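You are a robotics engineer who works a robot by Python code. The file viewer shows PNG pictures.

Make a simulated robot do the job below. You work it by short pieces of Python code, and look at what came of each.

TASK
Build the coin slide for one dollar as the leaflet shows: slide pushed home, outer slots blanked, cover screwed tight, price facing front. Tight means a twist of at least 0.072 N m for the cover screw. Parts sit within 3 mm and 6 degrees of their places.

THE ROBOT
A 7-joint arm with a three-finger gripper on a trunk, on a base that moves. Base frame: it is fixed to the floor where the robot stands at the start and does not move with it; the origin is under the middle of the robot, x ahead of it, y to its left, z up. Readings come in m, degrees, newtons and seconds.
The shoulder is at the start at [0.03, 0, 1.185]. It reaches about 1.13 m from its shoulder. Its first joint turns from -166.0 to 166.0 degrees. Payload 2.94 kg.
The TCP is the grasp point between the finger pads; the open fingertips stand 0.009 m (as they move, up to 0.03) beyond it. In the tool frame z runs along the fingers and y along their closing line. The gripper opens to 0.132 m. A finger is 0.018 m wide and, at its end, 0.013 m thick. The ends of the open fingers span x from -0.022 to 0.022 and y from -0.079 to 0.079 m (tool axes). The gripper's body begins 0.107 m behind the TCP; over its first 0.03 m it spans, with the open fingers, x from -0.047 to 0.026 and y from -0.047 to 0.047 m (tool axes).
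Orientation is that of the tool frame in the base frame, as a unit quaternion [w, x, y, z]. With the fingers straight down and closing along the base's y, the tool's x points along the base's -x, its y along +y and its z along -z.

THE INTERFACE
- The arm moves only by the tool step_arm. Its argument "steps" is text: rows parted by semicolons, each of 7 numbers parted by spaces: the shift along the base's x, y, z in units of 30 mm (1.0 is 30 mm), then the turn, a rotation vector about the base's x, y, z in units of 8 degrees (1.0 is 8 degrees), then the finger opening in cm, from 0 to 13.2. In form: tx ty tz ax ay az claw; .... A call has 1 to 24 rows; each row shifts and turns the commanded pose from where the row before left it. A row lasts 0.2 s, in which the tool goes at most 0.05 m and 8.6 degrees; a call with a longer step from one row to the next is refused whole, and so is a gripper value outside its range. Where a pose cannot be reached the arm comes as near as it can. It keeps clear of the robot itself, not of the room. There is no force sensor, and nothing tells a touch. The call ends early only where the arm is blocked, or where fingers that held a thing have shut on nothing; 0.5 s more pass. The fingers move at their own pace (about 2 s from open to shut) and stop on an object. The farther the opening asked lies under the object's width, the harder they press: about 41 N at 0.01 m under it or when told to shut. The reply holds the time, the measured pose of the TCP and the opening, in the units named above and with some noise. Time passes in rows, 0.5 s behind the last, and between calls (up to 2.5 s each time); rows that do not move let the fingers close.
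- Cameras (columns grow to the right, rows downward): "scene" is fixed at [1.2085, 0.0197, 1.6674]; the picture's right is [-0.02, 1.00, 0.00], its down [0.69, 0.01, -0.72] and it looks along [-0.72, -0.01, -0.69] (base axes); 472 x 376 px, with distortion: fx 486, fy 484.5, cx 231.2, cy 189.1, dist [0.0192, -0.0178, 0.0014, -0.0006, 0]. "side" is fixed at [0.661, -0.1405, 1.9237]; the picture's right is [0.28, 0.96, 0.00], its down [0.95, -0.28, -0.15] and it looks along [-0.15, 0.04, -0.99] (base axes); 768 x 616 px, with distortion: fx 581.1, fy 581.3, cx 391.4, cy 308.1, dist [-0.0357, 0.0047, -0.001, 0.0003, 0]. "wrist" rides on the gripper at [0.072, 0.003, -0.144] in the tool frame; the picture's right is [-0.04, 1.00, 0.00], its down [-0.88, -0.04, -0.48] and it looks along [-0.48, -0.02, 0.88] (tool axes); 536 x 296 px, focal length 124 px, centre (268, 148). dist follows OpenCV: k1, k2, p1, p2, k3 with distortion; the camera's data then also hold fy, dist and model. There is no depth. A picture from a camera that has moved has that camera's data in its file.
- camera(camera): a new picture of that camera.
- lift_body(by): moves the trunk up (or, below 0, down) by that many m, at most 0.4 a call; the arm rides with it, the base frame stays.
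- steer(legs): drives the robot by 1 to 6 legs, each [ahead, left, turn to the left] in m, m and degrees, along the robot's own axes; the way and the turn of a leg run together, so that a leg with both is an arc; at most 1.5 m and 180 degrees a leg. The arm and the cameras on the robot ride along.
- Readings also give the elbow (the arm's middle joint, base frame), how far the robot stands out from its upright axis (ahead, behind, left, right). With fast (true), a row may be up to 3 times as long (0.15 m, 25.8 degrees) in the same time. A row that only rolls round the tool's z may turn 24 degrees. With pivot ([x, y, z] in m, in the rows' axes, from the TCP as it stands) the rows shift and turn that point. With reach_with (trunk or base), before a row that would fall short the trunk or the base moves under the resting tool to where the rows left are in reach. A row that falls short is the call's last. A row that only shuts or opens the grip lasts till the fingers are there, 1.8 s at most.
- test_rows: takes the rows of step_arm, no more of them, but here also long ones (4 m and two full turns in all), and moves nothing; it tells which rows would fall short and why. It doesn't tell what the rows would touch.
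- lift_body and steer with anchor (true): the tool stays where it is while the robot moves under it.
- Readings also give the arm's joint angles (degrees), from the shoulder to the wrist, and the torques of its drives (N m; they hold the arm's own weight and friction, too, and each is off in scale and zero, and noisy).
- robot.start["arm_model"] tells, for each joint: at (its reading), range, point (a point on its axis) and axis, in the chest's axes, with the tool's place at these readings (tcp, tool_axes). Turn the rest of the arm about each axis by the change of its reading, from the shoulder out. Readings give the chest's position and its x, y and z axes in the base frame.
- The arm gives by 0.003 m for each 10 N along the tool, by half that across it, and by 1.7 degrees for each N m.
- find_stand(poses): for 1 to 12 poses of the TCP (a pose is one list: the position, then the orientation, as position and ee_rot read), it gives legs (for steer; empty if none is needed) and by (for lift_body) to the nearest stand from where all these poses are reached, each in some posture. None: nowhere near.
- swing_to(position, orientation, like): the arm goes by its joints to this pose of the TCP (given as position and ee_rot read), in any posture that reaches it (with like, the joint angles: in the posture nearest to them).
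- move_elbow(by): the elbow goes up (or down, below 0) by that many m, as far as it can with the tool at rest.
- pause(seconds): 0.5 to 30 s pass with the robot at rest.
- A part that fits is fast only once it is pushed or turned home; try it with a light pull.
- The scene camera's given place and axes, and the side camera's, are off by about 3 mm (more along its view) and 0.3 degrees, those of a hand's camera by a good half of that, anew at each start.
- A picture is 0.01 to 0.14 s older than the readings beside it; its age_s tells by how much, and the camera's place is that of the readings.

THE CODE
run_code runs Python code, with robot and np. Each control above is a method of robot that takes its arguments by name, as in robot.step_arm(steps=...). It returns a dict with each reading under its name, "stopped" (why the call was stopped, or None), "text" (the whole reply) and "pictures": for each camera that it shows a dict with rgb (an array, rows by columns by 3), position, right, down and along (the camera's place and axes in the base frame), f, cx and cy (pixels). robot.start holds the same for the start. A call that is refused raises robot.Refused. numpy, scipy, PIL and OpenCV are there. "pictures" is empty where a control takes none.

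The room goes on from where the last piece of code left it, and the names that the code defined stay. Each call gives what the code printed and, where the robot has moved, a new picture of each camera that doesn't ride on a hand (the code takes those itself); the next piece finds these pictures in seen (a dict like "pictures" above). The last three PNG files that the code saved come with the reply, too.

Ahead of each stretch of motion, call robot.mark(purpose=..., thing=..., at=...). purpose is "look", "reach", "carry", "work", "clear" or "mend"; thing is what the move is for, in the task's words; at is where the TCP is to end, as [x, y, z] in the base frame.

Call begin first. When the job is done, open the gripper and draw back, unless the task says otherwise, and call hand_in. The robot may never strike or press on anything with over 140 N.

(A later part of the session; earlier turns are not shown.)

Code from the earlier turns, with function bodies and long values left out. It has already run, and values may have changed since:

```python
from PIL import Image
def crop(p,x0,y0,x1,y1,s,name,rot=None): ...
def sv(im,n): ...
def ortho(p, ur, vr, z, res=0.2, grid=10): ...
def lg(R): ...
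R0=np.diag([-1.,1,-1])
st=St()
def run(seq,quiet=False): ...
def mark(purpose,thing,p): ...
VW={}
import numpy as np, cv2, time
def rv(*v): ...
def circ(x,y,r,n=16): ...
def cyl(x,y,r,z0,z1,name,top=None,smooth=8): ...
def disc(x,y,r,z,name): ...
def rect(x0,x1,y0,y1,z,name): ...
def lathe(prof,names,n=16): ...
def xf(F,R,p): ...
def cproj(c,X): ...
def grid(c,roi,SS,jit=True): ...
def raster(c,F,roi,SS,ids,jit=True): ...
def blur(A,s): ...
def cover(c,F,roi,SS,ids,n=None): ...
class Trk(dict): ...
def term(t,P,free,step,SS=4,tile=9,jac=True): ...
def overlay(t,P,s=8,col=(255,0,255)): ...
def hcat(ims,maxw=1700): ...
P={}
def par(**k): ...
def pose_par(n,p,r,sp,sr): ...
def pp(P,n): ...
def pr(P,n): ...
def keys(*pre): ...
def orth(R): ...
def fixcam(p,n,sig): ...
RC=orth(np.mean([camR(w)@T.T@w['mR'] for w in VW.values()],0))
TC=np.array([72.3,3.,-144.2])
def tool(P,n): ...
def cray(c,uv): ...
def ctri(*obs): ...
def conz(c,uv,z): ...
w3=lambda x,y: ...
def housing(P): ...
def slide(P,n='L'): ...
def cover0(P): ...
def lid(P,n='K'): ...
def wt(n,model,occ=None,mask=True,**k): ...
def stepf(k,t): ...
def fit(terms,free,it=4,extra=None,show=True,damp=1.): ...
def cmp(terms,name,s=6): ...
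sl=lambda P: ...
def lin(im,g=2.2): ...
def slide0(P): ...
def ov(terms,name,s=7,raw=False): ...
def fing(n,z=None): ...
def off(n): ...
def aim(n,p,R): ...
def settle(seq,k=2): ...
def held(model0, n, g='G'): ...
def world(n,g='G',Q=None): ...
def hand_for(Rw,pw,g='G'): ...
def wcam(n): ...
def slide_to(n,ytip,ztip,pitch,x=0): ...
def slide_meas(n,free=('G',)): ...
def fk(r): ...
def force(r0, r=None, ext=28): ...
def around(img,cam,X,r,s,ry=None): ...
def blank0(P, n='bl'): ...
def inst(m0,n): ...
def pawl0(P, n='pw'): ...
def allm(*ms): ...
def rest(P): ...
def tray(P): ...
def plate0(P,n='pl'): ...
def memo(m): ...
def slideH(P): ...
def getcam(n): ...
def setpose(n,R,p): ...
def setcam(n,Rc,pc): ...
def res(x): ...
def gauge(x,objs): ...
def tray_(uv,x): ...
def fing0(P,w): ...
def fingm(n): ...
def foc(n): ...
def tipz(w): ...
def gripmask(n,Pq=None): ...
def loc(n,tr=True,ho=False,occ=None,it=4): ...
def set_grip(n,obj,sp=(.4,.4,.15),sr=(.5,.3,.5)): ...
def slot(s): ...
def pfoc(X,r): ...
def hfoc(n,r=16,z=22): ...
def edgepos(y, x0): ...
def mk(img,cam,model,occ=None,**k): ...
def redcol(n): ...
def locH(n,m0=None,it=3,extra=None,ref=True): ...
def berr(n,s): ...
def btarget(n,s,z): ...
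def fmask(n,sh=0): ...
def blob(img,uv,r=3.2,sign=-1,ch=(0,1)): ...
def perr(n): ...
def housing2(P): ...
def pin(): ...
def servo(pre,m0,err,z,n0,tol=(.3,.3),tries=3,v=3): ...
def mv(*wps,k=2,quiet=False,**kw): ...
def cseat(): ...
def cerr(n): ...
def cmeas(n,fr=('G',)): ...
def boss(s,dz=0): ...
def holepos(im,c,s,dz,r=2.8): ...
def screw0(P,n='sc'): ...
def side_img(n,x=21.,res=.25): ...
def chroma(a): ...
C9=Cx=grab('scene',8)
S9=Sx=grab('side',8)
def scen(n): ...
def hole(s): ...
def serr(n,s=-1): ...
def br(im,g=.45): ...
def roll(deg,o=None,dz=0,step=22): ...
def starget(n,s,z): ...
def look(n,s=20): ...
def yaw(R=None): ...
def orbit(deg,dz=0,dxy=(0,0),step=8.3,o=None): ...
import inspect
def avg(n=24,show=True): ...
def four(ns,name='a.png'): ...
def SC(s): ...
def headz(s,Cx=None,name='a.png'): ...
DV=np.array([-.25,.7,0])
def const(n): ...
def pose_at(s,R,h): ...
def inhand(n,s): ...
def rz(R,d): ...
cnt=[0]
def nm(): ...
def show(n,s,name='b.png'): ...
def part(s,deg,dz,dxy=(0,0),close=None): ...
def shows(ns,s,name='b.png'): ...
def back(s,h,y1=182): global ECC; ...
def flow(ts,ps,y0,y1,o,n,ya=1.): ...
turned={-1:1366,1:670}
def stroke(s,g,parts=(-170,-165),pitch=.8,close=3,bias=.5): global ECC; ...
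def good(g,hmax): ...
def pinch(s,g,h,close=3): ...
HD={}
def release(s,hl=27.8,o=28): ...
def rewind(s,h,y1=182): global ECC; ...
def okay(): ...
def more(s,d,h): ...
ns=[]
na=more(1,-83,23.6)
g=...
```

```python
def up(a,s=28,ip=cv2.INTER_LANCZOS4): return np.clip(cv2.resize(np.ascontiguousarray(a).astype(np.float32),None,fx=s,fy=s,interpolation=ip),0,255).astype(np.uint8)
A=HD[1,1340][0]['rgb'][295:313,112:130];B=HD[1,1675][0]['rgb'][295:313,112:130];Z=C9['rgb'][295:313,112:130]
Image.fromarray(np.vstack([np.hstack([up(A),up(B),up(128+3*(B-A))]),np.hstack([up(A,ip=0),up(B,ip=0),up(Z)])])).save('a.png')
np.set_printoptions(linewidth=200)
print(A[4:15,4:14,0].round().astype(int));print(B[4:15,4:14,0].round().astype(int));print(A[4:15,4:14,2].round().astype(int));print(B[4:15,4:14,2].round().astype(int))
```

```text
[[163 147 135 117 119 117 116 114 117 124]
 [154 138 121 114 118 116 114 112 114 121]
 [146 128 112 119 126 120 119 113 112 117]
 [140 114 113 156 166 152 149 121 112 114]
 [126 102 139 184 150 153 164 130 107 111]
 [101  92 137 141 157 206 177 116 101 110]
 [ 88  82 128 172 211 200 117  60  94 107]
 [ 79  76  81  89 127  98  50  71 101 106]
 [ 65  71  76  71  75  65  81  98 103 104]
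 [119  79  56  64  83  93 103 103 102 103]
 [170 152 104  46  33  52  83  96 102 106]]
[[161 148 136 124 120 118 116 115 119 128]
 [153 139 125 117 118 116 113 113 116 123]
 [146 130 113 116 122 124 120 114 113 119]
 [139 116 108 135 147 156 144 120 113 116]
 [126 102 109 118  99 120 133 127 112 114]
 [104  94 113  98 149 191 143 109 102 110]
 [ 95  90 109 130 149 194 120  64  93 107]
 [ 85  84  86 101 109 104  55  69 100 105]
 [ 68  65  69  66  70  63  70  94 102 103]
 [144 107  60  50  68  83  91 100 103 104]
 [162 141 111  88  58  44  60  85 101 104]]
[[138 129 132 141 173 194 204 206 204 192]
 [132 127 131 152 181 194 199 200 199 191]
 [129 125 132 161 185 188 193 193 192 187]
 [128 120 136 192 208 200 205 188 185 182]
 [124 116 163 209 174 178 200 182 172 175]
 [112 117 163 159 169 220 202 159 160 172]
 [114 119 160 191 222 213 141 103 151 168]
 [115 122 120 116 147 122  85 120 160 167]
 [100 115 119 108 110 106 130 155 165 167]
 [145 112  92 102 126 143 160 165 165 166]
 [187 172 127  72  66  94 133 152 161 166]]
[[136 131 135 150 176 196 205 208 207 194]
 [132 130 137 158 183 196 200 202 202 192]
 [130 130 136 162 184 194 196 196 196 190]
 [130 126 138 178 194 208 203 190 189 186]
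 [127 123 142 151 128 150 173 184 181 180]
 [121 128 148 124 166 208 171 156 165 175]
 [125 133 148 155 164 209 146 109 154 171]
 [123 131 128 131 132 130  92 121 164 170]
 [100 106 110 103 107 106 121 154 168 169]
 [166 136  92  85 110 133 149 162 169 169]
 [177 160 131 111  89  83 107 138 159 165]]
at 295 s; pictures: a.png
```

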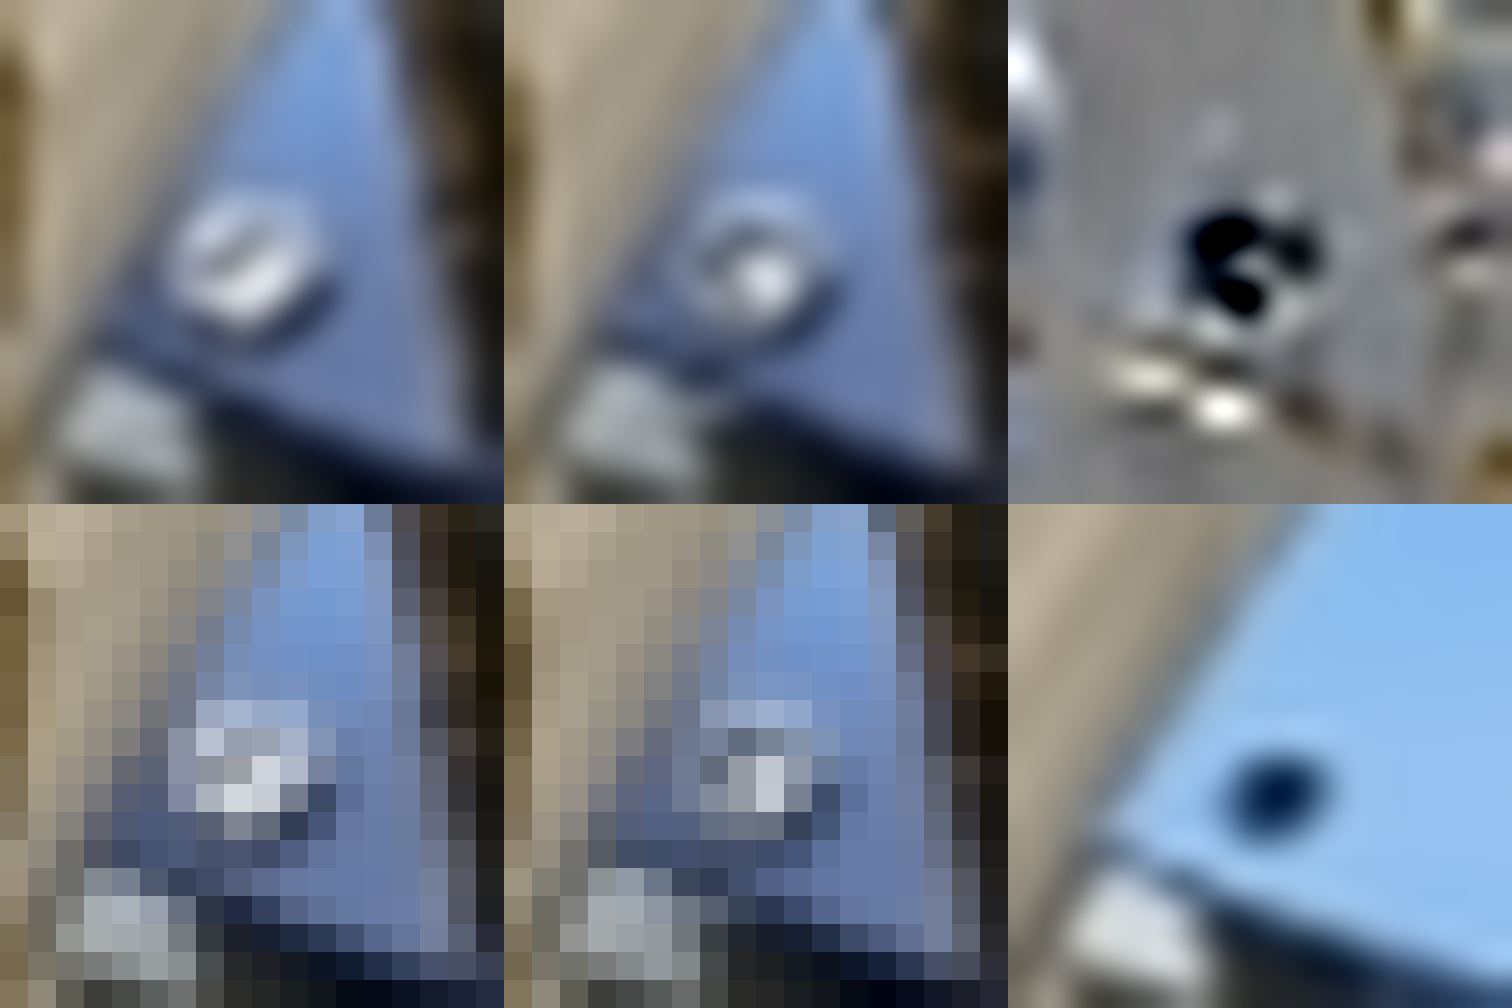

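```python
crop(S9,225,335,300,400,14,'a.png',rot=-1)
W=VW['n30'];Image.fromarray(up(W['rgb'],3)).save('b.png')
crop(C9,30,180,100,240,14,'c.png')
```

```text
at 295 s; pictures: a.png, b.png, c.png
```

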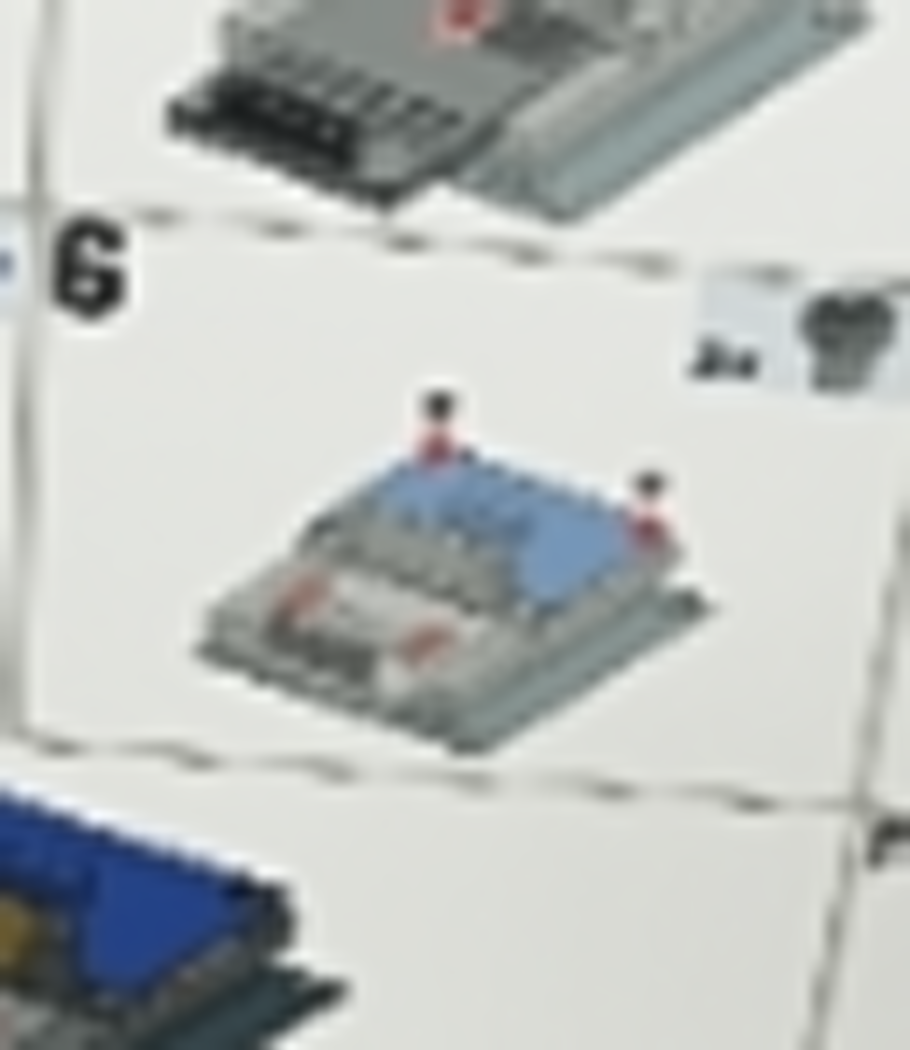

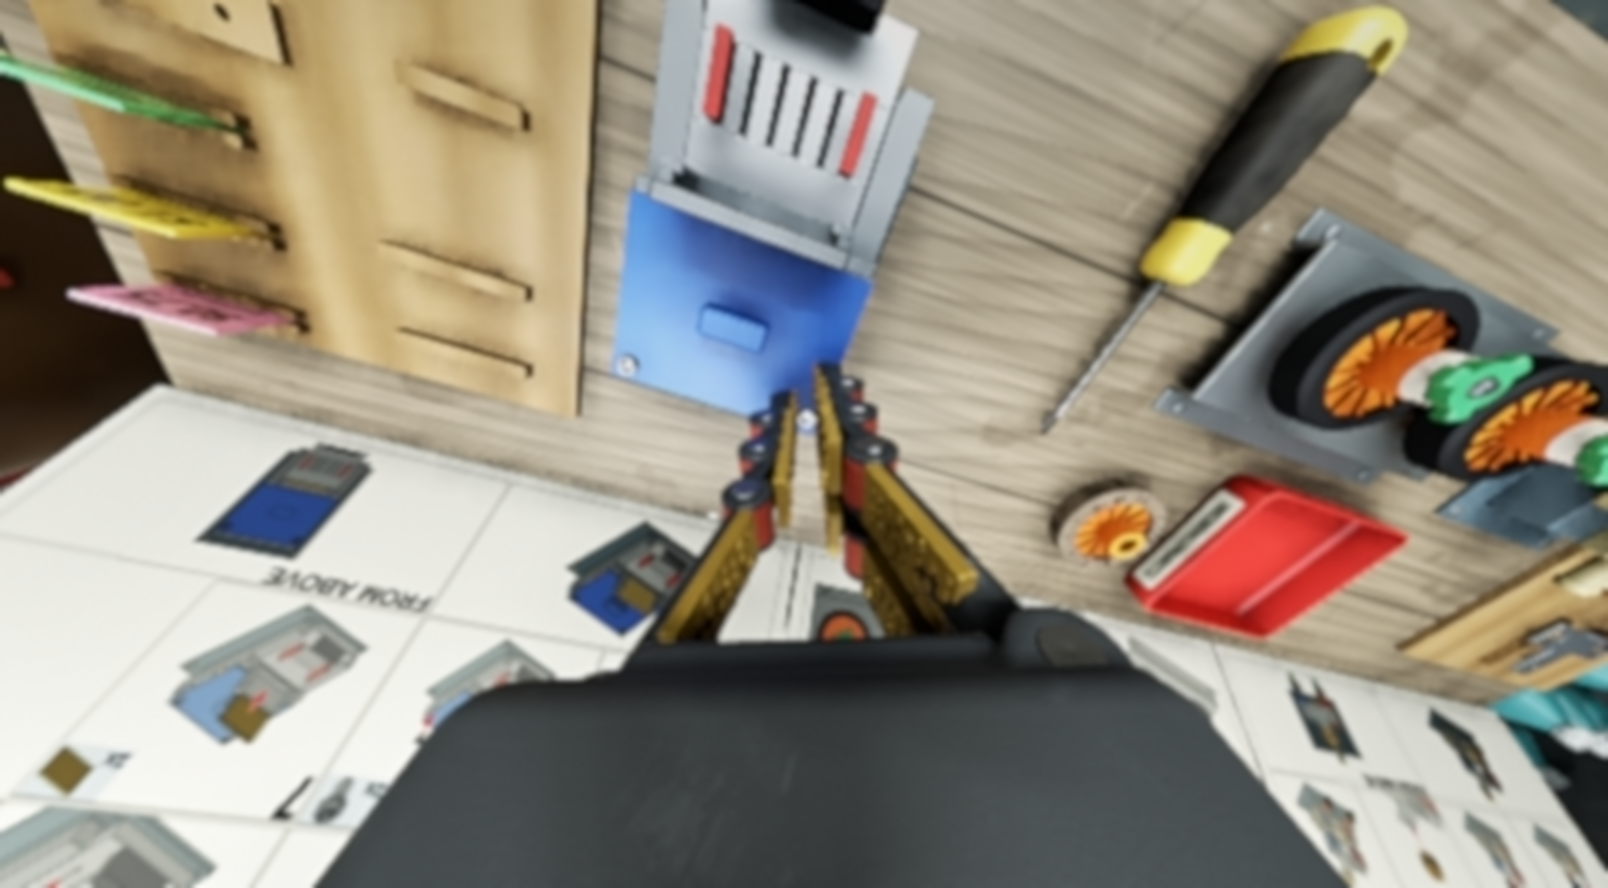

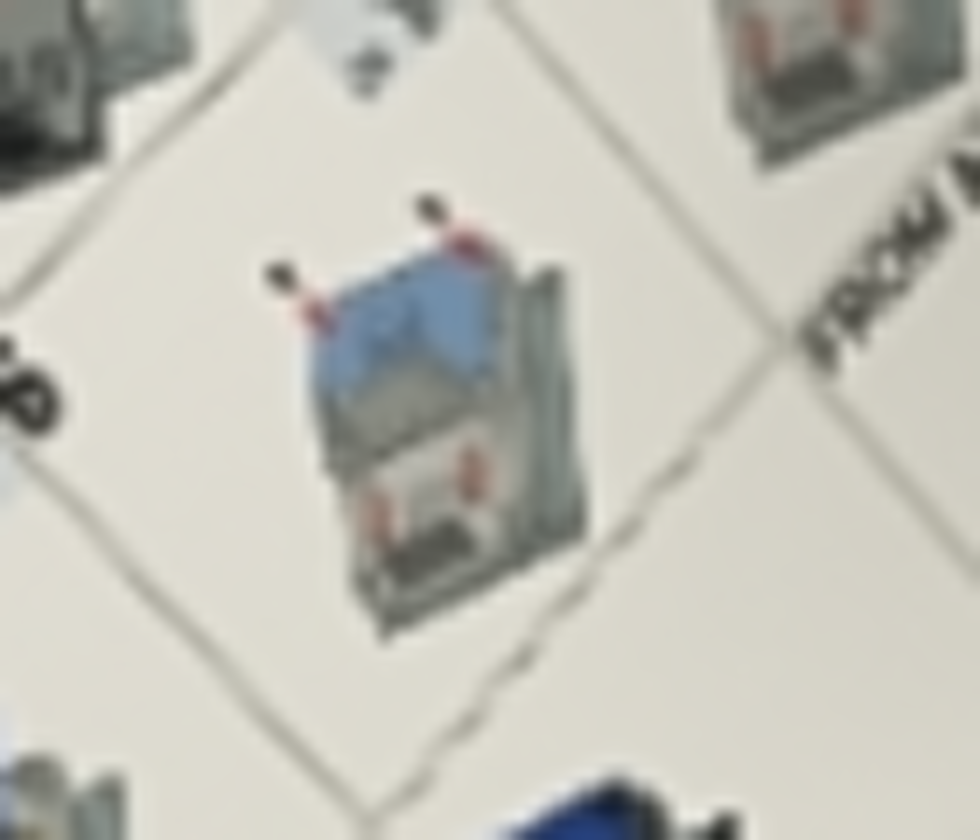

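```python
R=st.R.copy();p1=st.p+[0,-.4,-.3];mark('work','cover screw',p1)
run([(p1,R,st.o),(p1,R,0)]);n=nm();locH(n);g=inhand(n,1);print('force',force(back.free));rA=st.r
assert abs(st.r['gripper_width']-.0085)<.0008
run([(p1+[-1.5,0,0],R,0)]);n2=nm();locH(n2);g=inhand(n2,1);print('force',force(back.free));rB=st.r
shows([n,n2],1)
```

```text
t 296.0 cmd [756.81  68.8  948.77] meas-cmd [0.86 0.75 0.43] rot [ 0.23  0.04 -0.29] w 8.7 stop None tq [-0.69, -34.29, -25.77, -12.07, -0.66, -0.41, -0.28]
rms [15.0, 13.8] last step 0.16 1s
n34 hole in hand [  7.61  -0.33 -25.22] want [ 6.9  -0.15] const [1.1  0.2  0.52] w 8.7 j7 -168.4
force [ 0.5  1.6 -1.5]
t 296.4 cmd [755.31  68.8  948.77] meas-cmd [2.27 0.71 0.43] rot [ 0.11  0.02 -0.29] w 8.7 stop None tq [-0.34, -34.12, -25.53, -12.46, -0.96, 0.45, -0.34]
rms [13.6, 13.2] last step 0.11 1s
n35 hole in hand [  7.54  -0.25 -25.08] want [ 6.9  -0.15] const [2.49 0.27 0.4 ] w 8.7 j7 -168.4
force [ 3.1  3.3 -3.4]
at 296 s; pictures: scene, side, b.png
```

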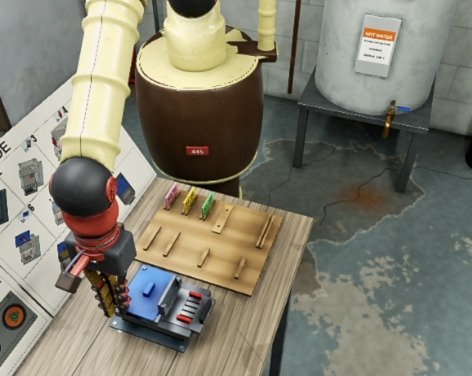

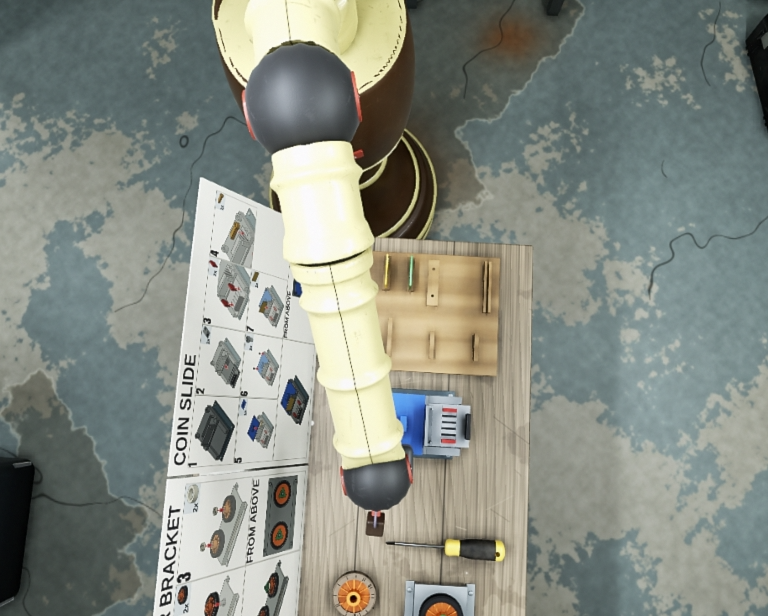

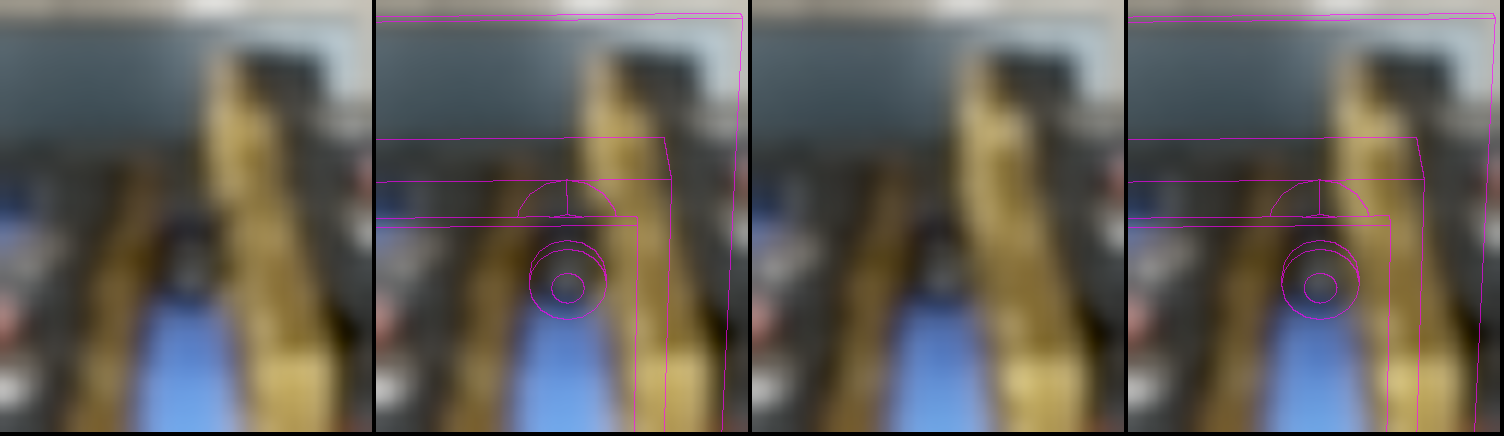

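```python
ECC=np.array([7.2,-.25,0])+DV
n3=part(1,-29,0);turned[1]+=29;shows([n2,n3],1)
```

```text
t 297.6 cmd [754.78  65.35 948.77] meas-cmd [ 0.71  1.63 -0.47] rot [ 0.35  0.09 -0.32] w 8.7 stop None tq [0.86, -32.36, -24.74, -10.65, -1.07, 0.12, -0.31]
rms [17.2, 7.3] last step 0.23 1s
n36 hole in hand [  4.82   0.36 -24.65] want [ 6.9  -0.15] const [ 0.41  1.84 -0.07] w 8.7 j7 -140.0
force [ 1.9  3.7 -0.2] t7 -0.31
at 298 s; pictures: scene, side, b.png
```

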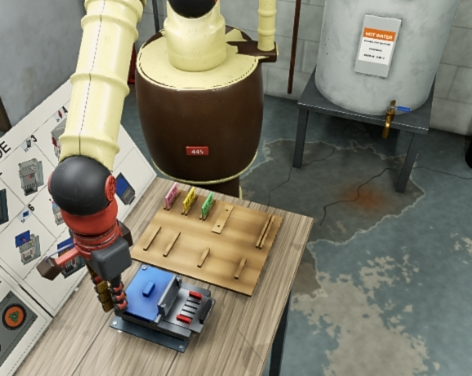

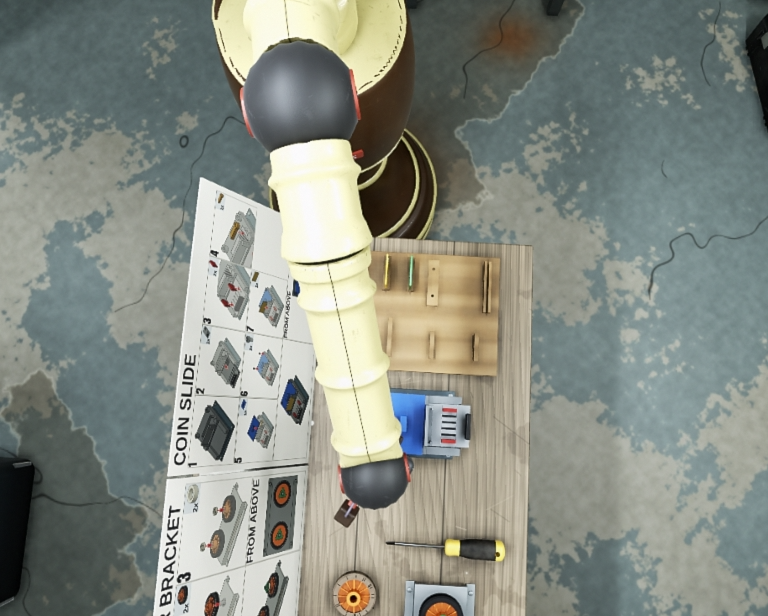

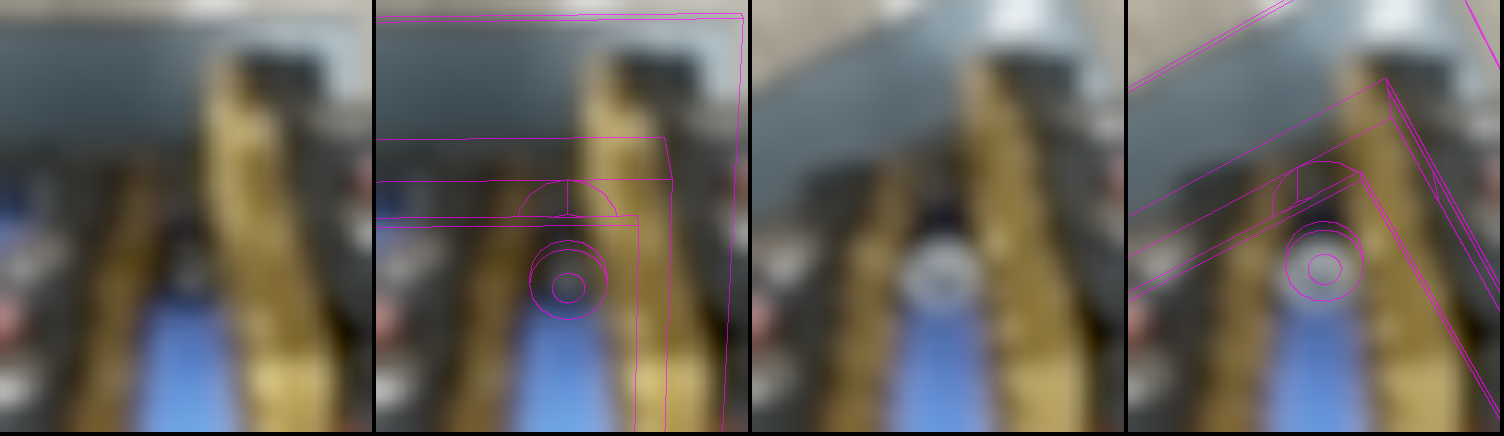

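```python
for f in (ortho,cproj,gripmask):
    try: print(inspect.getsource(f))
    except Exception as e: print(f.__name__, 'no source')
print({k:round(v,1) for k,v in P.items() if k.startswith(('t_','h_','I_','M_'))})
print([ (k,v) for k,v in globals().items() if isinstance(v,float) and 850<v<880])
def samp(n,X,c=None):
    c=c or wcam(n)(P);Y=(X-c['p'])@c['R'].T;z=np.maximum(Y[...,2],1e-3)
    return (Y[...,0]/z*c['f']+c['cx']).astype(np.float32),(Y[...,1]/z*c['f']+c['cy']).astype(np.float32)
U,V=np.meshgrid(np.arange(380,1100,1.5),np.arange(330,-70,-1.5));X=np.stack([U,V,U*0+866],-1)
ims=[cv2.remap(VW[n]['rgb'],*samp(n,X),cv2.INTER_LINEAR) for n in('n35','n36','n28','n29','n30','n31')]
sv(np.vstack([np.hstack(ims[:3]),np.hstack(ims[3:])]),'a.png')
```

```text
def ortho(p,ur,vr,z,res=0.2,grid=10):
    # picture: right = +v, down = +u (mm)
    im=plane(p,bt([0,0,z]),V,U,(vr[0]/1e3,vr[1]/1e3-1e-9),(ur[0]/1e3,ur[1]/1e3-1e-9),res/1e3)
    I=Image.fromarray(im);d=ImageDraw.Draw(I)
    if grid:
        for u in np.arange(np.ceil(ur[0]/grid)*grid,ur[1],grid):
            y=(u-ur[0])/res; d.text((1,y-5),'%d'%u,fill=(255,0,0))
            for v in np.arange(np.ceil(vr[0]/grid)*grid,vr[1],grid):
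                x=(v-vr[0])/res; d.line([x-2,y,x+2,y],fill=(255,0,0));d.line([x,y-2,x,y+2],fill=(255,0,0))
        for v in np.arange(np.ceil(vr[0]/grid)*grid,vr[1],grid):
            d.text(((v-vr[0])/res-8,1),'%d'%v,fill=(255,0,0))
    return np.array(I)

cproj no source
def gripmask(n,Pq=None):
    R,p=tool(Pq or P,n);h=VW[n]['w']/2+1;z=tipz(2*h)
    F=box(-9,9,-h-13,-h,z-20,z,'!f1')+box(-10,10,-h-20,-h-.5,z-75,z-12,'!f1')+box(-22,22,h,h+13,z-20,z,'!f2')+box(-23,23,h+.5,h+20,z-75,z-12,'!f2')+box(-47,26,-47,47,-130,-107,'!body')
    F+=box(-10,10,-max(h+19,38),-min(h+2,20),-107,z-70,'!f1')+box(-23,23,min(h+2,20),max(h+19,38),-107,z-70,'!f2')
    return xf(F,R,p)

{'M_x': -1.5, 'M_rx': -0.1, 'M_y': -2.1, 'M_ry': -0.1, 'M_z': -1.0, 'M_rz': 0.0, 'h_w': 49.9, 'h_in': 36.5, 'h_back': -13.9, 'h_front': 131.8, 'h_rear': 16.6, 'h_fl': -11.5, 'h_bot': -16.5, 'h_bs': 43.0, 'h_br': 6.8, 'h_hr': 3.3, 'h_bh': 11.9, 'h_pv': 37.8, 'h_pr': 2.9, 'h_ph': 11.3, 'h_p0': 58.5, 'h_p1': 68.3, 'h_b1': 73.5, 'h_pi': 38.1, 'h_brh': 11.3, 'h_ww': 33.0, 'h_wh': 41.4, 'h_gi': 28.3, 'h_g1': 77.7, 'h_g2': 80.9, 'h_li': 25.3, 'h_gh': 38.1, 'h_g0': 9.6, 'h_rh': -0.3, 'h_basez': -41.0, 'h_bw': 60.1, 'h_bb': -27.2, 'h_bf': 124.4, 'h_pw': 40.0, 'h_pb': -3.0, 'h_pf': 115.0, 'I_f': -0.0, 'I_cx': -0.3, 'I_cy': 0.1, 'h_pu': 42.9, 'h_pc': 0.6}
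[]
at 298 s; pictures: a.png
```

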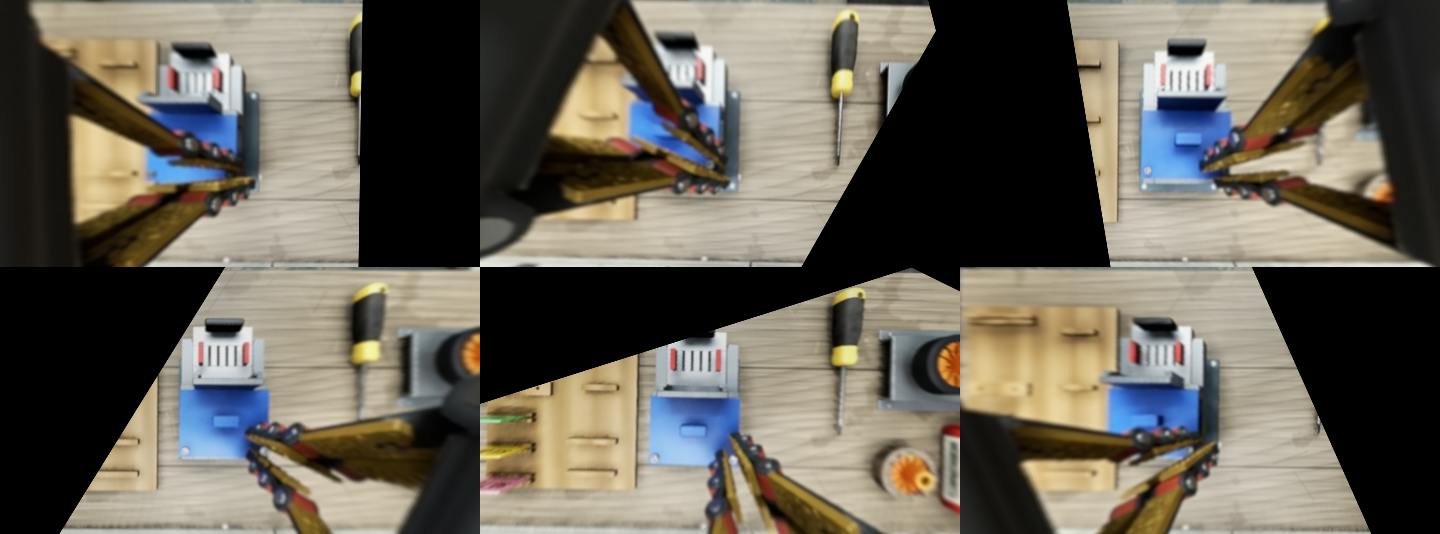

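```python
ps=[robot.camera(camera='wrist')['pictures']['wrist'] for i in range(6)]
for p in ps: print(p['position'],p['right'],p.get('age_s'),float(np.abs(p['rgb'].astype(float)-ps[0]['rgb']).mean()))
sv(np.vstack([up(VW[n]['rgb'],2) for n in('n35','n36')]),'a.png')
```

```text
[ 0.7836 -0.2419  1.0936] [-0.7535 -0.6574 -0.0052] 0.122 0.0
[ 0.7836 -0.2419  1.0936] [-0.7535 -0.6574 -0.0052] 0.122 1.8258895556003765
[ 0.7836 -0.2419  1.0936] [-0.7535 -0.6574 -0.0052] 0.122 12.742035178835552
[ 0.7836 -0.2419  1.0936] [-0.7535 -0.6574 -0.0052] 0.122 9.755718871856931
[ 0.7836 -0.2419  1.0936] [-0.7535 -0.6574 -0.0052] 0.122 16.37646018219712
[ 0.7836 -0.2419  1.0936] [-0.7535 -0.6574 -0.0052] 0.122 14.483349720989647
at 298 s; pictures: a.png
```

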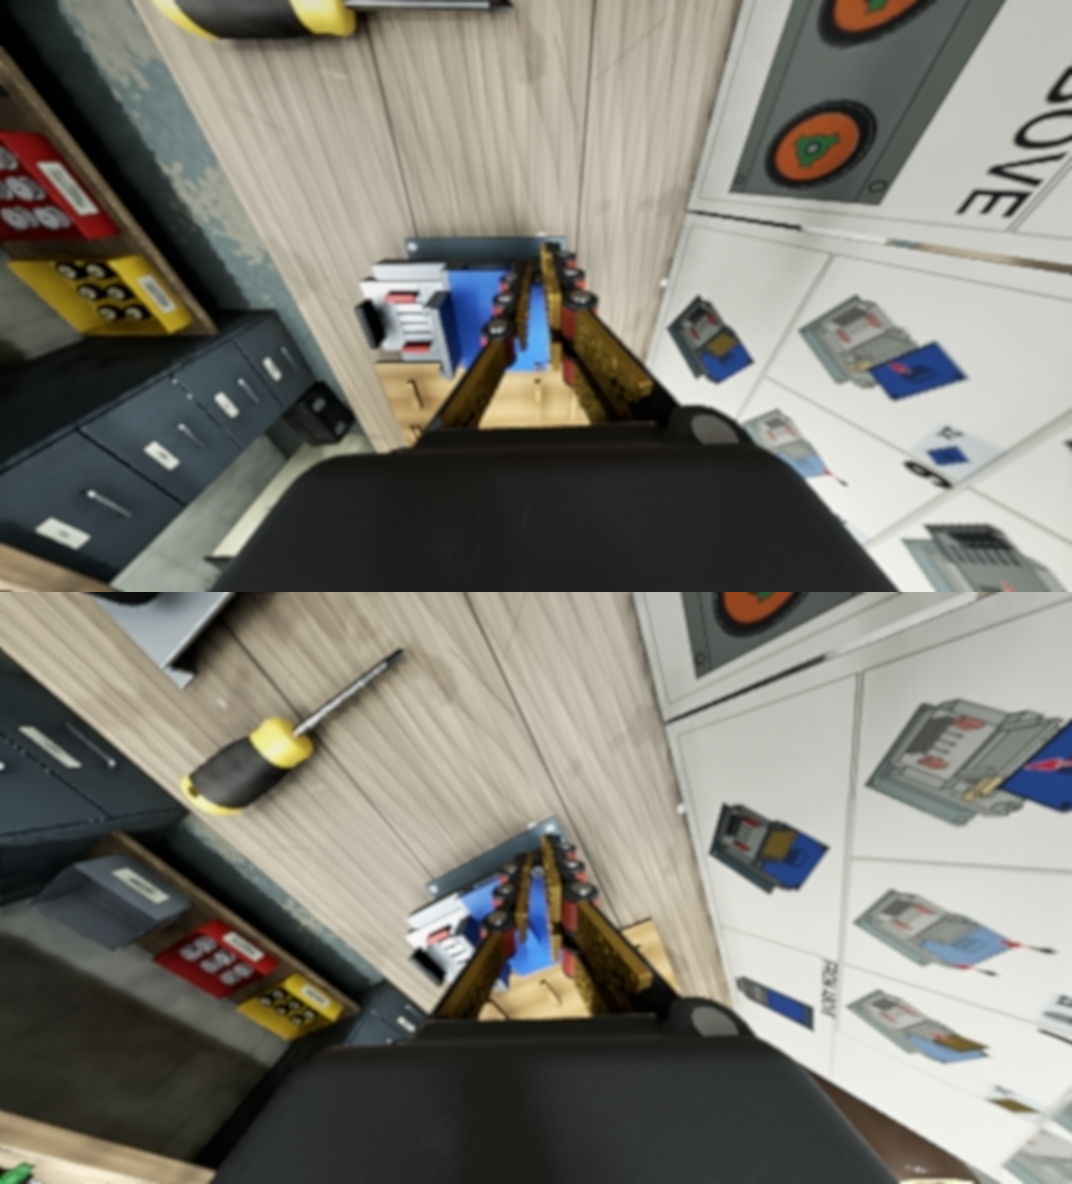

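```python
def hull_mask(n,c):
    m=np.zeros((296,536),np.uint8)
    cv2.fillPoly(m,[np.array([(100,296),(158,224),(208,210),(333,207),(338,198),(378,205),(400,225),(455,296)])],1)
    def add(X):
        X=np.array(X,float);Y=(X-c['p'])@c['R'].T
        if (Y[:,2]<5).any(): return
        uv=np.stack(samp(n,X,c),-1);cv2.fillConvexPoly(m,cv2.convexHull(np.clip(uv,-3000,3000).round().astype(np.int32)),1)
    for nme,F in gripmask(n):
        if nme!='!body' : add(F)
    bx=lambda a,b,c_,d,e,f:[[x,y,z] for x in(a,b) for y in(c_,d) for z in(e,f)]
    for b in(bx(655,760,52,218,868,926),bx(672,743,135,151,900,951),bx(920,962,165,295,866,902),bx(408,470,8,110,871,908),bx(995,1200,120,240,866,930),bx(950,1025,-5,70,866,895)):add(b)
    return cv2.dilate(m,np.ones((5,5),np.uint8))
class BA: pass
ba=BA();ba.cam={};ba.img={};ba.msk={};ba.c0={}
def ba_add(n):
    c=wcam(n)(P);ba.cam[n]=dict(c);ba.c0[n]=dict(c);ba.img[n]=lin(VW[n]['rgb'],2.25).mean(2).astype(np.float32);ba.msk[n]=hull_mask(n,c).astype(np.float32)
names=['k2','k3','l0','l1']+['m%d'%i for i in range(7)]+['o%d'%i for i in range(5,11)]+['n%d'%i for i in range(1,cnt[0]+1)]
for n in names: ba_add(n)
g1=np.arange(-10,11)*1.6;GA,GB=np.meshgrid(g1,g1)
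from scipy.ndimage import gaussian_filter
Bq=np.linalg.qr(np.stack([GA[2:-2,2:-2].ravel()*0+1,GA[2:-2,2:-2].ravel(),GB[2:-2,2:-2].ravel(),GA[2:-2,2:-2].ravel()**2,GB[2:-2,2:-2].ravel()**2,(GA*GB)[2:-2,2:-2].ravel()],1))[0]
def patches(n,X,E1_,E2_):
    Q=X[:,None,None]+GA[None,...,None]*E1_[:,None,None]+GB[None,...,None]*E2_[:,None,None]
    x,y=samp(n,Q,ba.cam[n]);x=np.clip(x.reshape(len(X),-1),-50,600);y=np.clip(y.reshape(len(X),-1),-50,400)
    ok=(x.min(1)>1)&(x.max(1)<534)&(y.min(1)>1)&(y.max(1)<294)&(cv2.remap(ba.msk[n],x,y,cv2.INTER_LINEAR).reshape(-1,21,21)[:,2:-2,2:-2].max((1,2))<.5)
    I=gaussian_filter(cv2.remap(ba.img[n],x,y,cv2.INTER_CUBIC).reshape(-1,21,21),(0,.9,.9));I=I/(I.mean((1,2),keepdims=True)+1e-6)
    hp=lambda A:(lambda a:a-a@Bq@Bq.T)(A[:,2:-2,2:-2].reshape(len(X),-1))
    a=hp(I);s=np.linalg.norm(a,axis=1,keepdims=True)+1e-9
    return a/s,hp(np.gradient(I,1.6,axis=2))/s,hp(np.gradient(I,1.6,axis=1))/s,ok&(s[:,0]>17*.008)
def leaf(v0,ang,us=np.arange(330,1200,20.),ts=np.arange(18,290,20.)):
    e2=np.array([0,-np.sin(np.radians(ang)),np.cos(np.radians(ang))]);X=np.array([[u,v0,868]+t*e2 for u in us for t in ts]);return X,np.tile([1.,0,0],(len(X),1)),np.tile(e2,(len(X),1))
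def flat(z,us,vs):
    X=np.array([[u,v,z] for u in us for v in vs],float);return X,np.tile([1.,0,0],(len(X),1)),np.tile([0,1.,0],(len(X),1))
def score(pl,ns=('n35','n36','n28','n29','n30','n31','m4','n8')):
    o=[patches(n,*pl) for n in ns];A=np.array([x[0]*x[3][:,None] for x in o]);k=np.array([x[3] for x in o]).sum(0);S=(A.sum(0)**2).sum(1)-k
    return S.sum()/(k*(k-1)).sum()
print([(z,round(score(flat(z,np.arange(640,930,20),np.arange(-30,310,20))),3)) for z in range(860,872,2)])
for a in(21,23,25,27): print(a,[(v,round(score(leaf(v,a,np.arange(500,1000,30.))),3)) for v in range(-68,-51,4)])
```

```text
[(860, np.float64(0.661)), (862, np.float64(0.757)), (864, np.float64(0.829)), (866, np.float64(0.858)), (868, np.float64(0.852)), (870, np.float64(0.806))]
21 [(-68, np.float64(0.502)), (-64, np.float64(0.497)), (-60, np.float64(0.423)), (-56, np.float64(0.325)), (-52, np.float64(0.213))]
23 [(-68, np.float64(0.507)), (-64, np.float64(0.573)), (-60, np.float64(0.509)), (-56, np.float64(0.393)), (-52, np.float64(0.274))]
25 [(-68, np.float64(0.458)), (-64, np.float64(0.594)), (-60, np.float64(0.603)), (-56, np.float64(0.485)), (-52, np.float64(0.346))]
27 [(-68, np.float64(0.369)), (-64, np.float64(0.536)), (-60, np.float64(0.67)), (-56, np.float64(0.574)), (-52, np.float64(0.443))]
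at 298 s; pictures: none, as the robot has not moved
```

```python
from scipy.optimize import minimize
LF=[]
for us in(np.arange(340,780,20.),np.arange(815,1150,20.)):
    r=minimize(lambda a:-score(leaf(a[0],a[1],us)),[-60,28],method='Nelder-Mead',options=dict(initial_simplex=[[-60,28],[-57,28],[-60,31]],xatol=.1,fatol=1e-3));print(r.x,r.fun);LF.append(leaf(*r.x,us))
pls=LF+[flat(866.8,np.arange(635,1100,18),np.arange(-36,310,18)),flat(866.8,np.arange(400,630,18),[-36,-24,285,300]),flat(871.3,np.arange(420,615,18),np.arange(10,260,18))]
ba.X,ba.E1,ba.E2=[np.vstack([p[i] for p in pls]) for i in range(3)];ba.X0=ba.X.copy();ba.N=np.cross(ba.E1,ba.E2);print(len(ba.X))
def ba_iter(names):
    o=[patches(n,ba.X,ba.E1,ba.E2) for n in names];A=np.array([x[0] for x in o]);ok=np.array([x[3] for x in o]);w=ok*1.
    for _ in range(3):
        Tm=(A*w[...,None]).sum(0);Tm/=np.linalg.norm(Tm,axis=1,keepdims=True)+1e-9;ncc=(A*Tm).sum(2);w=ok*np.clip((ncc-.6)/.3,0,1)
    ok&=ncc>.88;ok&=(ok.sum(0)>=3);w=ok*1.;k=w.sum(0)[:,None]+1e-9
    G=np.stack([(np.array([x[j] for x in o])*w[...,None]).sum(0)/k for j in(1,2)],2);Hh=np.einsum('pia,pib->pab',G,G)
    d=np.einsum('pab,vpb->vpa',np.linalg.inv(Hh+1e-4*np.eye(2)),np.einsum('pia,vpi->vpa',G,A-Tm))
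    nv,npt=ok.shape;Jc=np.zeros((nv,npt,2,6));Jp=np.zeros((nv,npt,2,3));E=np.stack([ba.E1,ba.E2],1)
    for i,n in enumerate(names):
        r=ba.X-ba.cam[n]['p'];M=E@(np.eye(3)-r[:,:,None]*ba.N[:,None,:]/(r*ba.N).sum(1)[:,None,None])
        Jc[i,:,:,:3]=M;Jc[i,:,:,3:]=M@np.stack([np.cross(e,r) for e in np.eye(3)],2)*np.pi/180;Jp[i]=-M
    # after the update the shift is d+Jc dc+Jp dX
    W=Hh[None]*(w/(2*(1-ncc)+.03))[...,None,None]*8;x=np.zeros((nv,6));y=np.zeros((npt,3))
    for it in range(3):
        res=d+np.einsum('vpaj,vj->vpa',Jc,x)+np.einsum('vpaj,pj->vpa',Jp,y);c2=np.einsum('vpa,vpab,vpb->vp',res,W,res);Wr=W/(1+c2/(4 if it==0 else 1.))[...,None,None]
        WJc=Wr@Jc;WJp=Wr@Jp;Ucc=np.einsum('vpai,vpaj->vij',Jc,WJc);Vpp=np.einsum('vpai,vpaj->pij',Jp,WJp)+np.eye(3)/1.**2;Wcp=np.einsum('vpai,vpaj->vipj',Jc,WJp)
        gc=-np.einsum('vpai,vpa->vi',WJc,d);gp=-np.einsum('vpai,vpa->pi',WJp,d)-ba.N*((ba.X-ba.X0)*ba.N).sum(1,keepdims=True)/1.5**2
        Vi=np.linalg.inv(Vpp);Wm=Wcp.reshape(nv*6,npt,3);WV=np.einsum('cpi,pij->cpj',Wm,Vi);S=-WV.reshape(nv*6,-1)@Wm.reshape(nv*6,-1).T
        for i,n in enumerate(names):
            pw=np.r_[[1/.7**2]*3,[1/.12**2]*3];S[6*i:6*i+6,6*i:6*i+6]+=Ucc[i]+np.diag(pw);gc[i]-=pw*np.r_[ba.cam[n]['p']-ba.c0[n]['p'],lg(ba.cam[n]['R'].T@ba.c0[n]['R'])]
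        x=np.linalg.solve(S,gc.ravel()-WV.reshape(nv*6,-1)@gp.ravel());y=np.einsum('pij,pj->pi',Vi,gp-np.einsum('cpj,c->pj',Wm,x));x=x.reshape(nv,6)
    for i,n in enumerate(names):
        c=ba.cam[n];c['p']=c['p']+x[i,:3];c['R']=(rv(x[i,3:])@c['R'].T).T
    ba.X=ba.X+y;ba.k=dict(zip(names,ok.sum(1)));print('obs',ok.sum(),'chi %.2f'%np.sqrt(np.median(c2[ok])),'step %.2f'%np.abs(x[:,:3]).max())
def ba_tool(n):
    c=ba.cam[n];R=((RC@pr(P,'M').T).T@c['R']).T;return R,c['p']-R@(TC+pp(P,'M'))
t0=time.time()
for it in range(5): ba_iter(names)
print(time.time()-t0)
def ba_rep(ns):
  for n in ns:
    R,p=ba_tool(n);s=-1 if p[0]<707 else 1;R2,p2=tool(P,n)
    print(n,'t',VW[n]['r']['t'],'yaw %.0f'%yaw(VW[n]['cR']),'w %.1f'%VW[n]['w'],ba.k[n],((R@R0).T@(hole(s)-p)).round(2),'old',((R2@R0).T@(hole(s)-p2)).round(2),'lag %.2f'%lg(R@VW[n]['cR'].T)[2],'off',(p-VW[n]['cp']).round(1))
ba_rep(sorted(names,key=lambda n:VW[n]['r']['t']))
```

```text
[-59.0374  27.4736] -0.747367185070858
[-60.0641  27.7653] -0.7073667404301154
1272
obs 8268 chi 0.38 step 1.47
obs 6298 chi 0.54 step 1.49
obs 4807 chi 0.76 step 2.02
obs 3862 chi 1.00 step 1.68
obs 3229 chi 1.24 step 2.14
15.155439853668213
k2 t 134.7 yaw 36 w 6.1 120 [  1.17   1.62 -28.34] old [  0.27   1.32 -27.53] lag 0.03 off [ 0.1  3.5 -0.2]
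k3 t 135.4 yaw 36 w 5.6 101 [  1.54   2.99 -28.32] old [  0.26   1.47 -27.46] lag -0.38 off [0.5 1.6 1.8]
l0 t 138.0 yaw -55 w 4.9 34 [ -0.57   1.   -26.23] old [  0.35   0.42 -26.55] lag -0.08 off [ 3.   3.7 -0.5]
l1 t 140.5 yaw -146 w 4.3 28 [ -0.06   5.17 -27.11] old [ -0.02   2.13 -26.15] lag 0.47 off [0.5 5.5 0.6]
m0 t 141.4 yaw -146 w 17.8 71 [  1.61   1.57 -24.81] old [  0.3    1.42 -26.  ] lag 0.46 off [ 3.7  3.5 -2.3]
m1 t 142.4 yaw -146 w 17.8 74 [  0.92   4.48 -25.46] old [  0.26   3.23 -26.64] lag 0.16 off [ 1.7  5.4 -6.6]
m2 t 143.6 yaw -146 w 35.8 54 [ -0.48   2.78 -34.34] old [ -0.53   1.9  -33.99] lag 0.61 off [ 1.5  3.3 -0.8]
m3 t 147.8 yaw -178 w 15.7 20 [ -6.52   0.1  -24.54] old [ -5.17  -0.77 -25.7 ] lag -0.21 off [ 1.4  2.7 -4.6]
m4 t 149.2 yaw -178 w 8.7 45 [ -7.54  -1.71 -26.94] old [ -7.14  -0.37 -27.78] lag -0.23 off [ 1.5  0.5 -3.6]
m5 t 154.0 yaw 2 w 8.7 49 [ -9.57   3.23 -30.56] old [ -7.51   0.86 -29.05] lag -0.05 off [3.4 0.4 1.1]
m6 t 158.1 yaw -153 w 8.7 19 [ -9.49   3.64 -28.08] old [ -7.69   0.31 -27.13] lag 0.14 off [-1.4  5.1 -0.5]
n1 t 162.6 yaw -178 w 16.5 17 [ -7.    -1.67 -29.2 ] old [ -6.35  -0.78 -27.58] lag 0.21 off [ 1.2  1.  -0.3]
n2 t 168.4 yaw 12 w 8.8 93 [ -3.98   0.43 -26.04] old [ -6.27   0.07 -26.98] lag -0.18 off [-1.   2.7 -2.9]
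n3 t 172.8 yaw -153 w 8.8 51 [ -6.85   1.04 -24.15] old [ -6.41   0.17 -25.77] lag -0.29 off [ 0.9  3.7 -4.4]
n4 t 177.3 yaw -178 w 15.9 55 [ -8.14  -1.03 -26.21] old [ -6.73  -0.13 -26.79] lag 0.48 off [ 0.1  1.6 -2.5]
n5 t 183.8 yaw 12 w 8.9 61 [ -3.84   0.55 -26.52] old [ -6.47  -0.09 -27.29] lag -0.28 off [-2.   2.7 -1.7]
n6 t 187.9 yaw -134 w 3.6 87 [ -7.13  -1.14 -26.58] old [ -7.33  -1.72 -28.47] lag 0.21 off [ 0.2 -0.9 -2.7]
n7 t 189.4 yaw -134 w 27.6 90 [ -8.6    0.93 -26.2 ] old [ -7.38  -0.79 -28.33] lag -0.05 off [-2.3 -0.4 -3. ]
n8 t 191.4 yaw 46 w 27.6 101 [  6.08  -0.4  -27.56] old [  6.48  -0.15 -27.82] lag 0.15 off [-0.4  1.  -1.7]
n9 t 193.8 yaw 46 w 8.8 97 [  9.16   0.16 -24.83] old [  7.44  -0.07 -24.79] lag -0.20 off [-1.8 -1.5 -0.6]
n10 t 195.2 yaw 6 w 8.8 69 [  7.5    0.62 -25.09] old [  7.66   0.07 -25.46] lag -0.67 off [-0.9 -0.3 -0.3]
n11 t 199.5 yaw -152 w 8.8 52 [  8.36   2.16 -23.7 ] old [  7.2   -0.14 -24.45] lag -0.14 off [ 0.   1.9 -0.6]
o5 t 214.0 yaw -179 w 8.7 78 [ -6.64  -2.41 -61.84] old [ -7.66  -0.89 -59.42] lag -0.01 off [-0.4 -2.8  2.8]
o6 t 215.4 yaw -179 w 8.7 60 [ -6.56   0.63 -33.16] old [ -6.08  -0.09 -35.52] lag 0.05 off [-0.8 -0.3 -2.9]
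o7 t 216.0 yaw -179 w 8.7 50 [ -8.22   1.2  -30.6 ] old [ -6.87   0.45 -33.81] lag -0.15 off [-1.8  0.4 -4.3]
o8 t 216.4 yaw -179 w 8.7 104 [ -6.36  -0.67 -34.19] old [ -6.44  -0.08 -34.03] lag 0.31 off [-0.1 -0.8 -0.6]
o9 t 217.6 yaw -179 w 8.7 24 [ -3.97   0.19 -27.89] old [ -5.98  -0.88 -29.56] lag 0.22 off [ 2.6  0.1 -3.1]
o10 t 218.6 yaw -179 w 8.7 113 [ -6.41  -0.83 -25.18] old [ -7.24  -0.2  -26.58] lag -0.25 off [ 0.8 -1.  -2.1]
n12 t 223.6 yaw 6 w 8.4 43 [ -3.68  -0.87 -24.09] old [ -7.25  -0.06 -25.97] lag -0.29 off [-3.4  1.  -1.8]
n13 t 227.9 yaw -154 w 8.4 77 [-10.09  -0.82 -25.4 ] old [ -8.09  -0.28 -25.71] lag -0.18 off [-1.7 -2.3 -0. ]
n14 t 232.2 yaw -178 w 16.6 61 [  9.29   0.48 -25.63] old [  8.51   0.55 -25.32] lag 0.18 off [ 2.5 -0.1 -1.9]
n15 t 233.7 yaw -178 w 9.0 56 [ 11.05  -0.81 -26.2 ] old [  7.34  -0.3  -26.01] lag 0.43 off [ 5.  -0.7 -1.7]
n16 t 238.3 yaw 12 w 8.4 46 [  9.03  -0.37 -23.51] old [  7.46  -0.56 -24.93] lag -0.66 off [-0.8  0.8 -4. ]
n17 t 242.7 yaw -153 w 8.4 61 [  6.86  -1.36 -27.6 ] old [  5.92  -0.36 -26.69] lag -0.68 off [ 1.7 -1.6  0.6]
n18 t 248.0 yaw -178 w 14.7 75 [  8.21   1.09 -23.34] old [  7.28   0.43 -26.56] lag 0.36 off [ 1.5  0.3 -3.5]
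n19 t 253.5 yaw 12 w 8.8 49 [  7.32  -0.02 -24.23] old [  7.45  -0.4  -24.99] lag -0.73 off [-0.5  0.3 -1.9]
n20 t 257.8 yaw -153 w 8.8 84 [  3.87   2.21 -23.22] old [  6.77  -0.1  -25.37] lag -0.96 off [-3.4 -0.2 -2.5]
n21 t 262.9 yaw -178 w 14.7 92 [ 10.98  -0.05 -24.59] old [  7.25   0.75 -26.53] lag -0.18 off [ 4.1 -0.9 -1.2]
n22 t 263.9 yaw -178 w 9.0 46 [ 11.68  -1.41 -26.73] old [  7.32  -0.53 -25.71] lag -0.49 off [ 5.2 -1.7  2.1]
n23 t 268.5 yaw 12 w 8.4 35 [  6.33   1.28 -24.48] old [  5.66   0.41 -24.32] lag -0.92 off [ 0.8 -0.9 -0.8]
n24 t 273.0 yaw -153 w 8.4 80 [  6.06  -1.92 -26.82] old [  6.32  -0.22 -25.14] lag -0.92 off [ 0.3 -3.2  1.9]
n25 t 274.5 yaw -153 w 28.0 71 [  5.89   0.53 -27.94] old [  6.77  -0.65 -28.58] lag -0.26 off [-1.2 -0.8 -0.5]
n26 t 278.1 yaw -178 w 14.0 41 [ 11.04   0.45 -25.71] old [  8.16  -0.33 -26.03] lag 0.30 off [4.4 0.1 0.8]
n27 t 279.2 yaw -178 w 8.6 47 [  9.93  -0.7  -26.13] old [  6.68  -0.3  -24.99] lag 0.18 off [ 3.7 -1.1  2. ]
n28 t 283.9 yaw 12 w 8.6 57 [  5.92  -1.42 -22.3 ] old [  5.84  -0.38 -23.81] lag -0.28 off [-0.5  1.6 -1.9]
n29 t 285.5 yaw -29 w 8.6 44 [  7.42  -1.04 -25.09] old [  5.94  -0.25 -24.8 ] lag -0.34 off [-0.1  1.5  1. ]
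n30 t 286.8 yaw -70 w 8.4 39 [  5.14   3.37 -24.82] old [  5.9    0.9  -24.85] lag -0.39 off [-2.3 -2.3  0.7]
n31 t 289.3 yaw -153 w 8.8 27 [  7.53  -3.09 -25.53] old [  7.12  -0.39 -25.36] lag -0.56 off [ 2.7 -2.9  1.4]
n32 t 290.8 yaw -153 w 28.7 61 [  9.43  -0.25 -28.78] old [  8.2   -0.81 -28.37] lag -0.32 off [2.8 0.3 0.6]
n33 t 295.0 yaw -178 w 14.7 11 [  7.92   2.26 -24.3 ] old [  7.68   0.46 -24.81] lag -0.29 off [ 1.6  1.8 -0.7]
n34 t 296.0 yaw -178 w 8.7 44 [  9.25  -2.33 -26.06] old [  7.61  -0.33 -25.22] lag -0.62 off [ 3.  -2.4  1.4]
n35 t 296.4 yaw -178 w 8.7 90 [ 11.09  -1.67 -26.49] old [  7.54  -0.25 -25.08] lag -0.51 off [ 6.1 -1.8  1.9]
n36 t 297.6 yaw 153 w 8.7 75 [  4.62   0.02 -23.07] old [  4.82   0.36 -24.65] lag -0.47 off [-0.   0.9 -1.7]
at 298 s; pictures: none, as the robot has not moved
```

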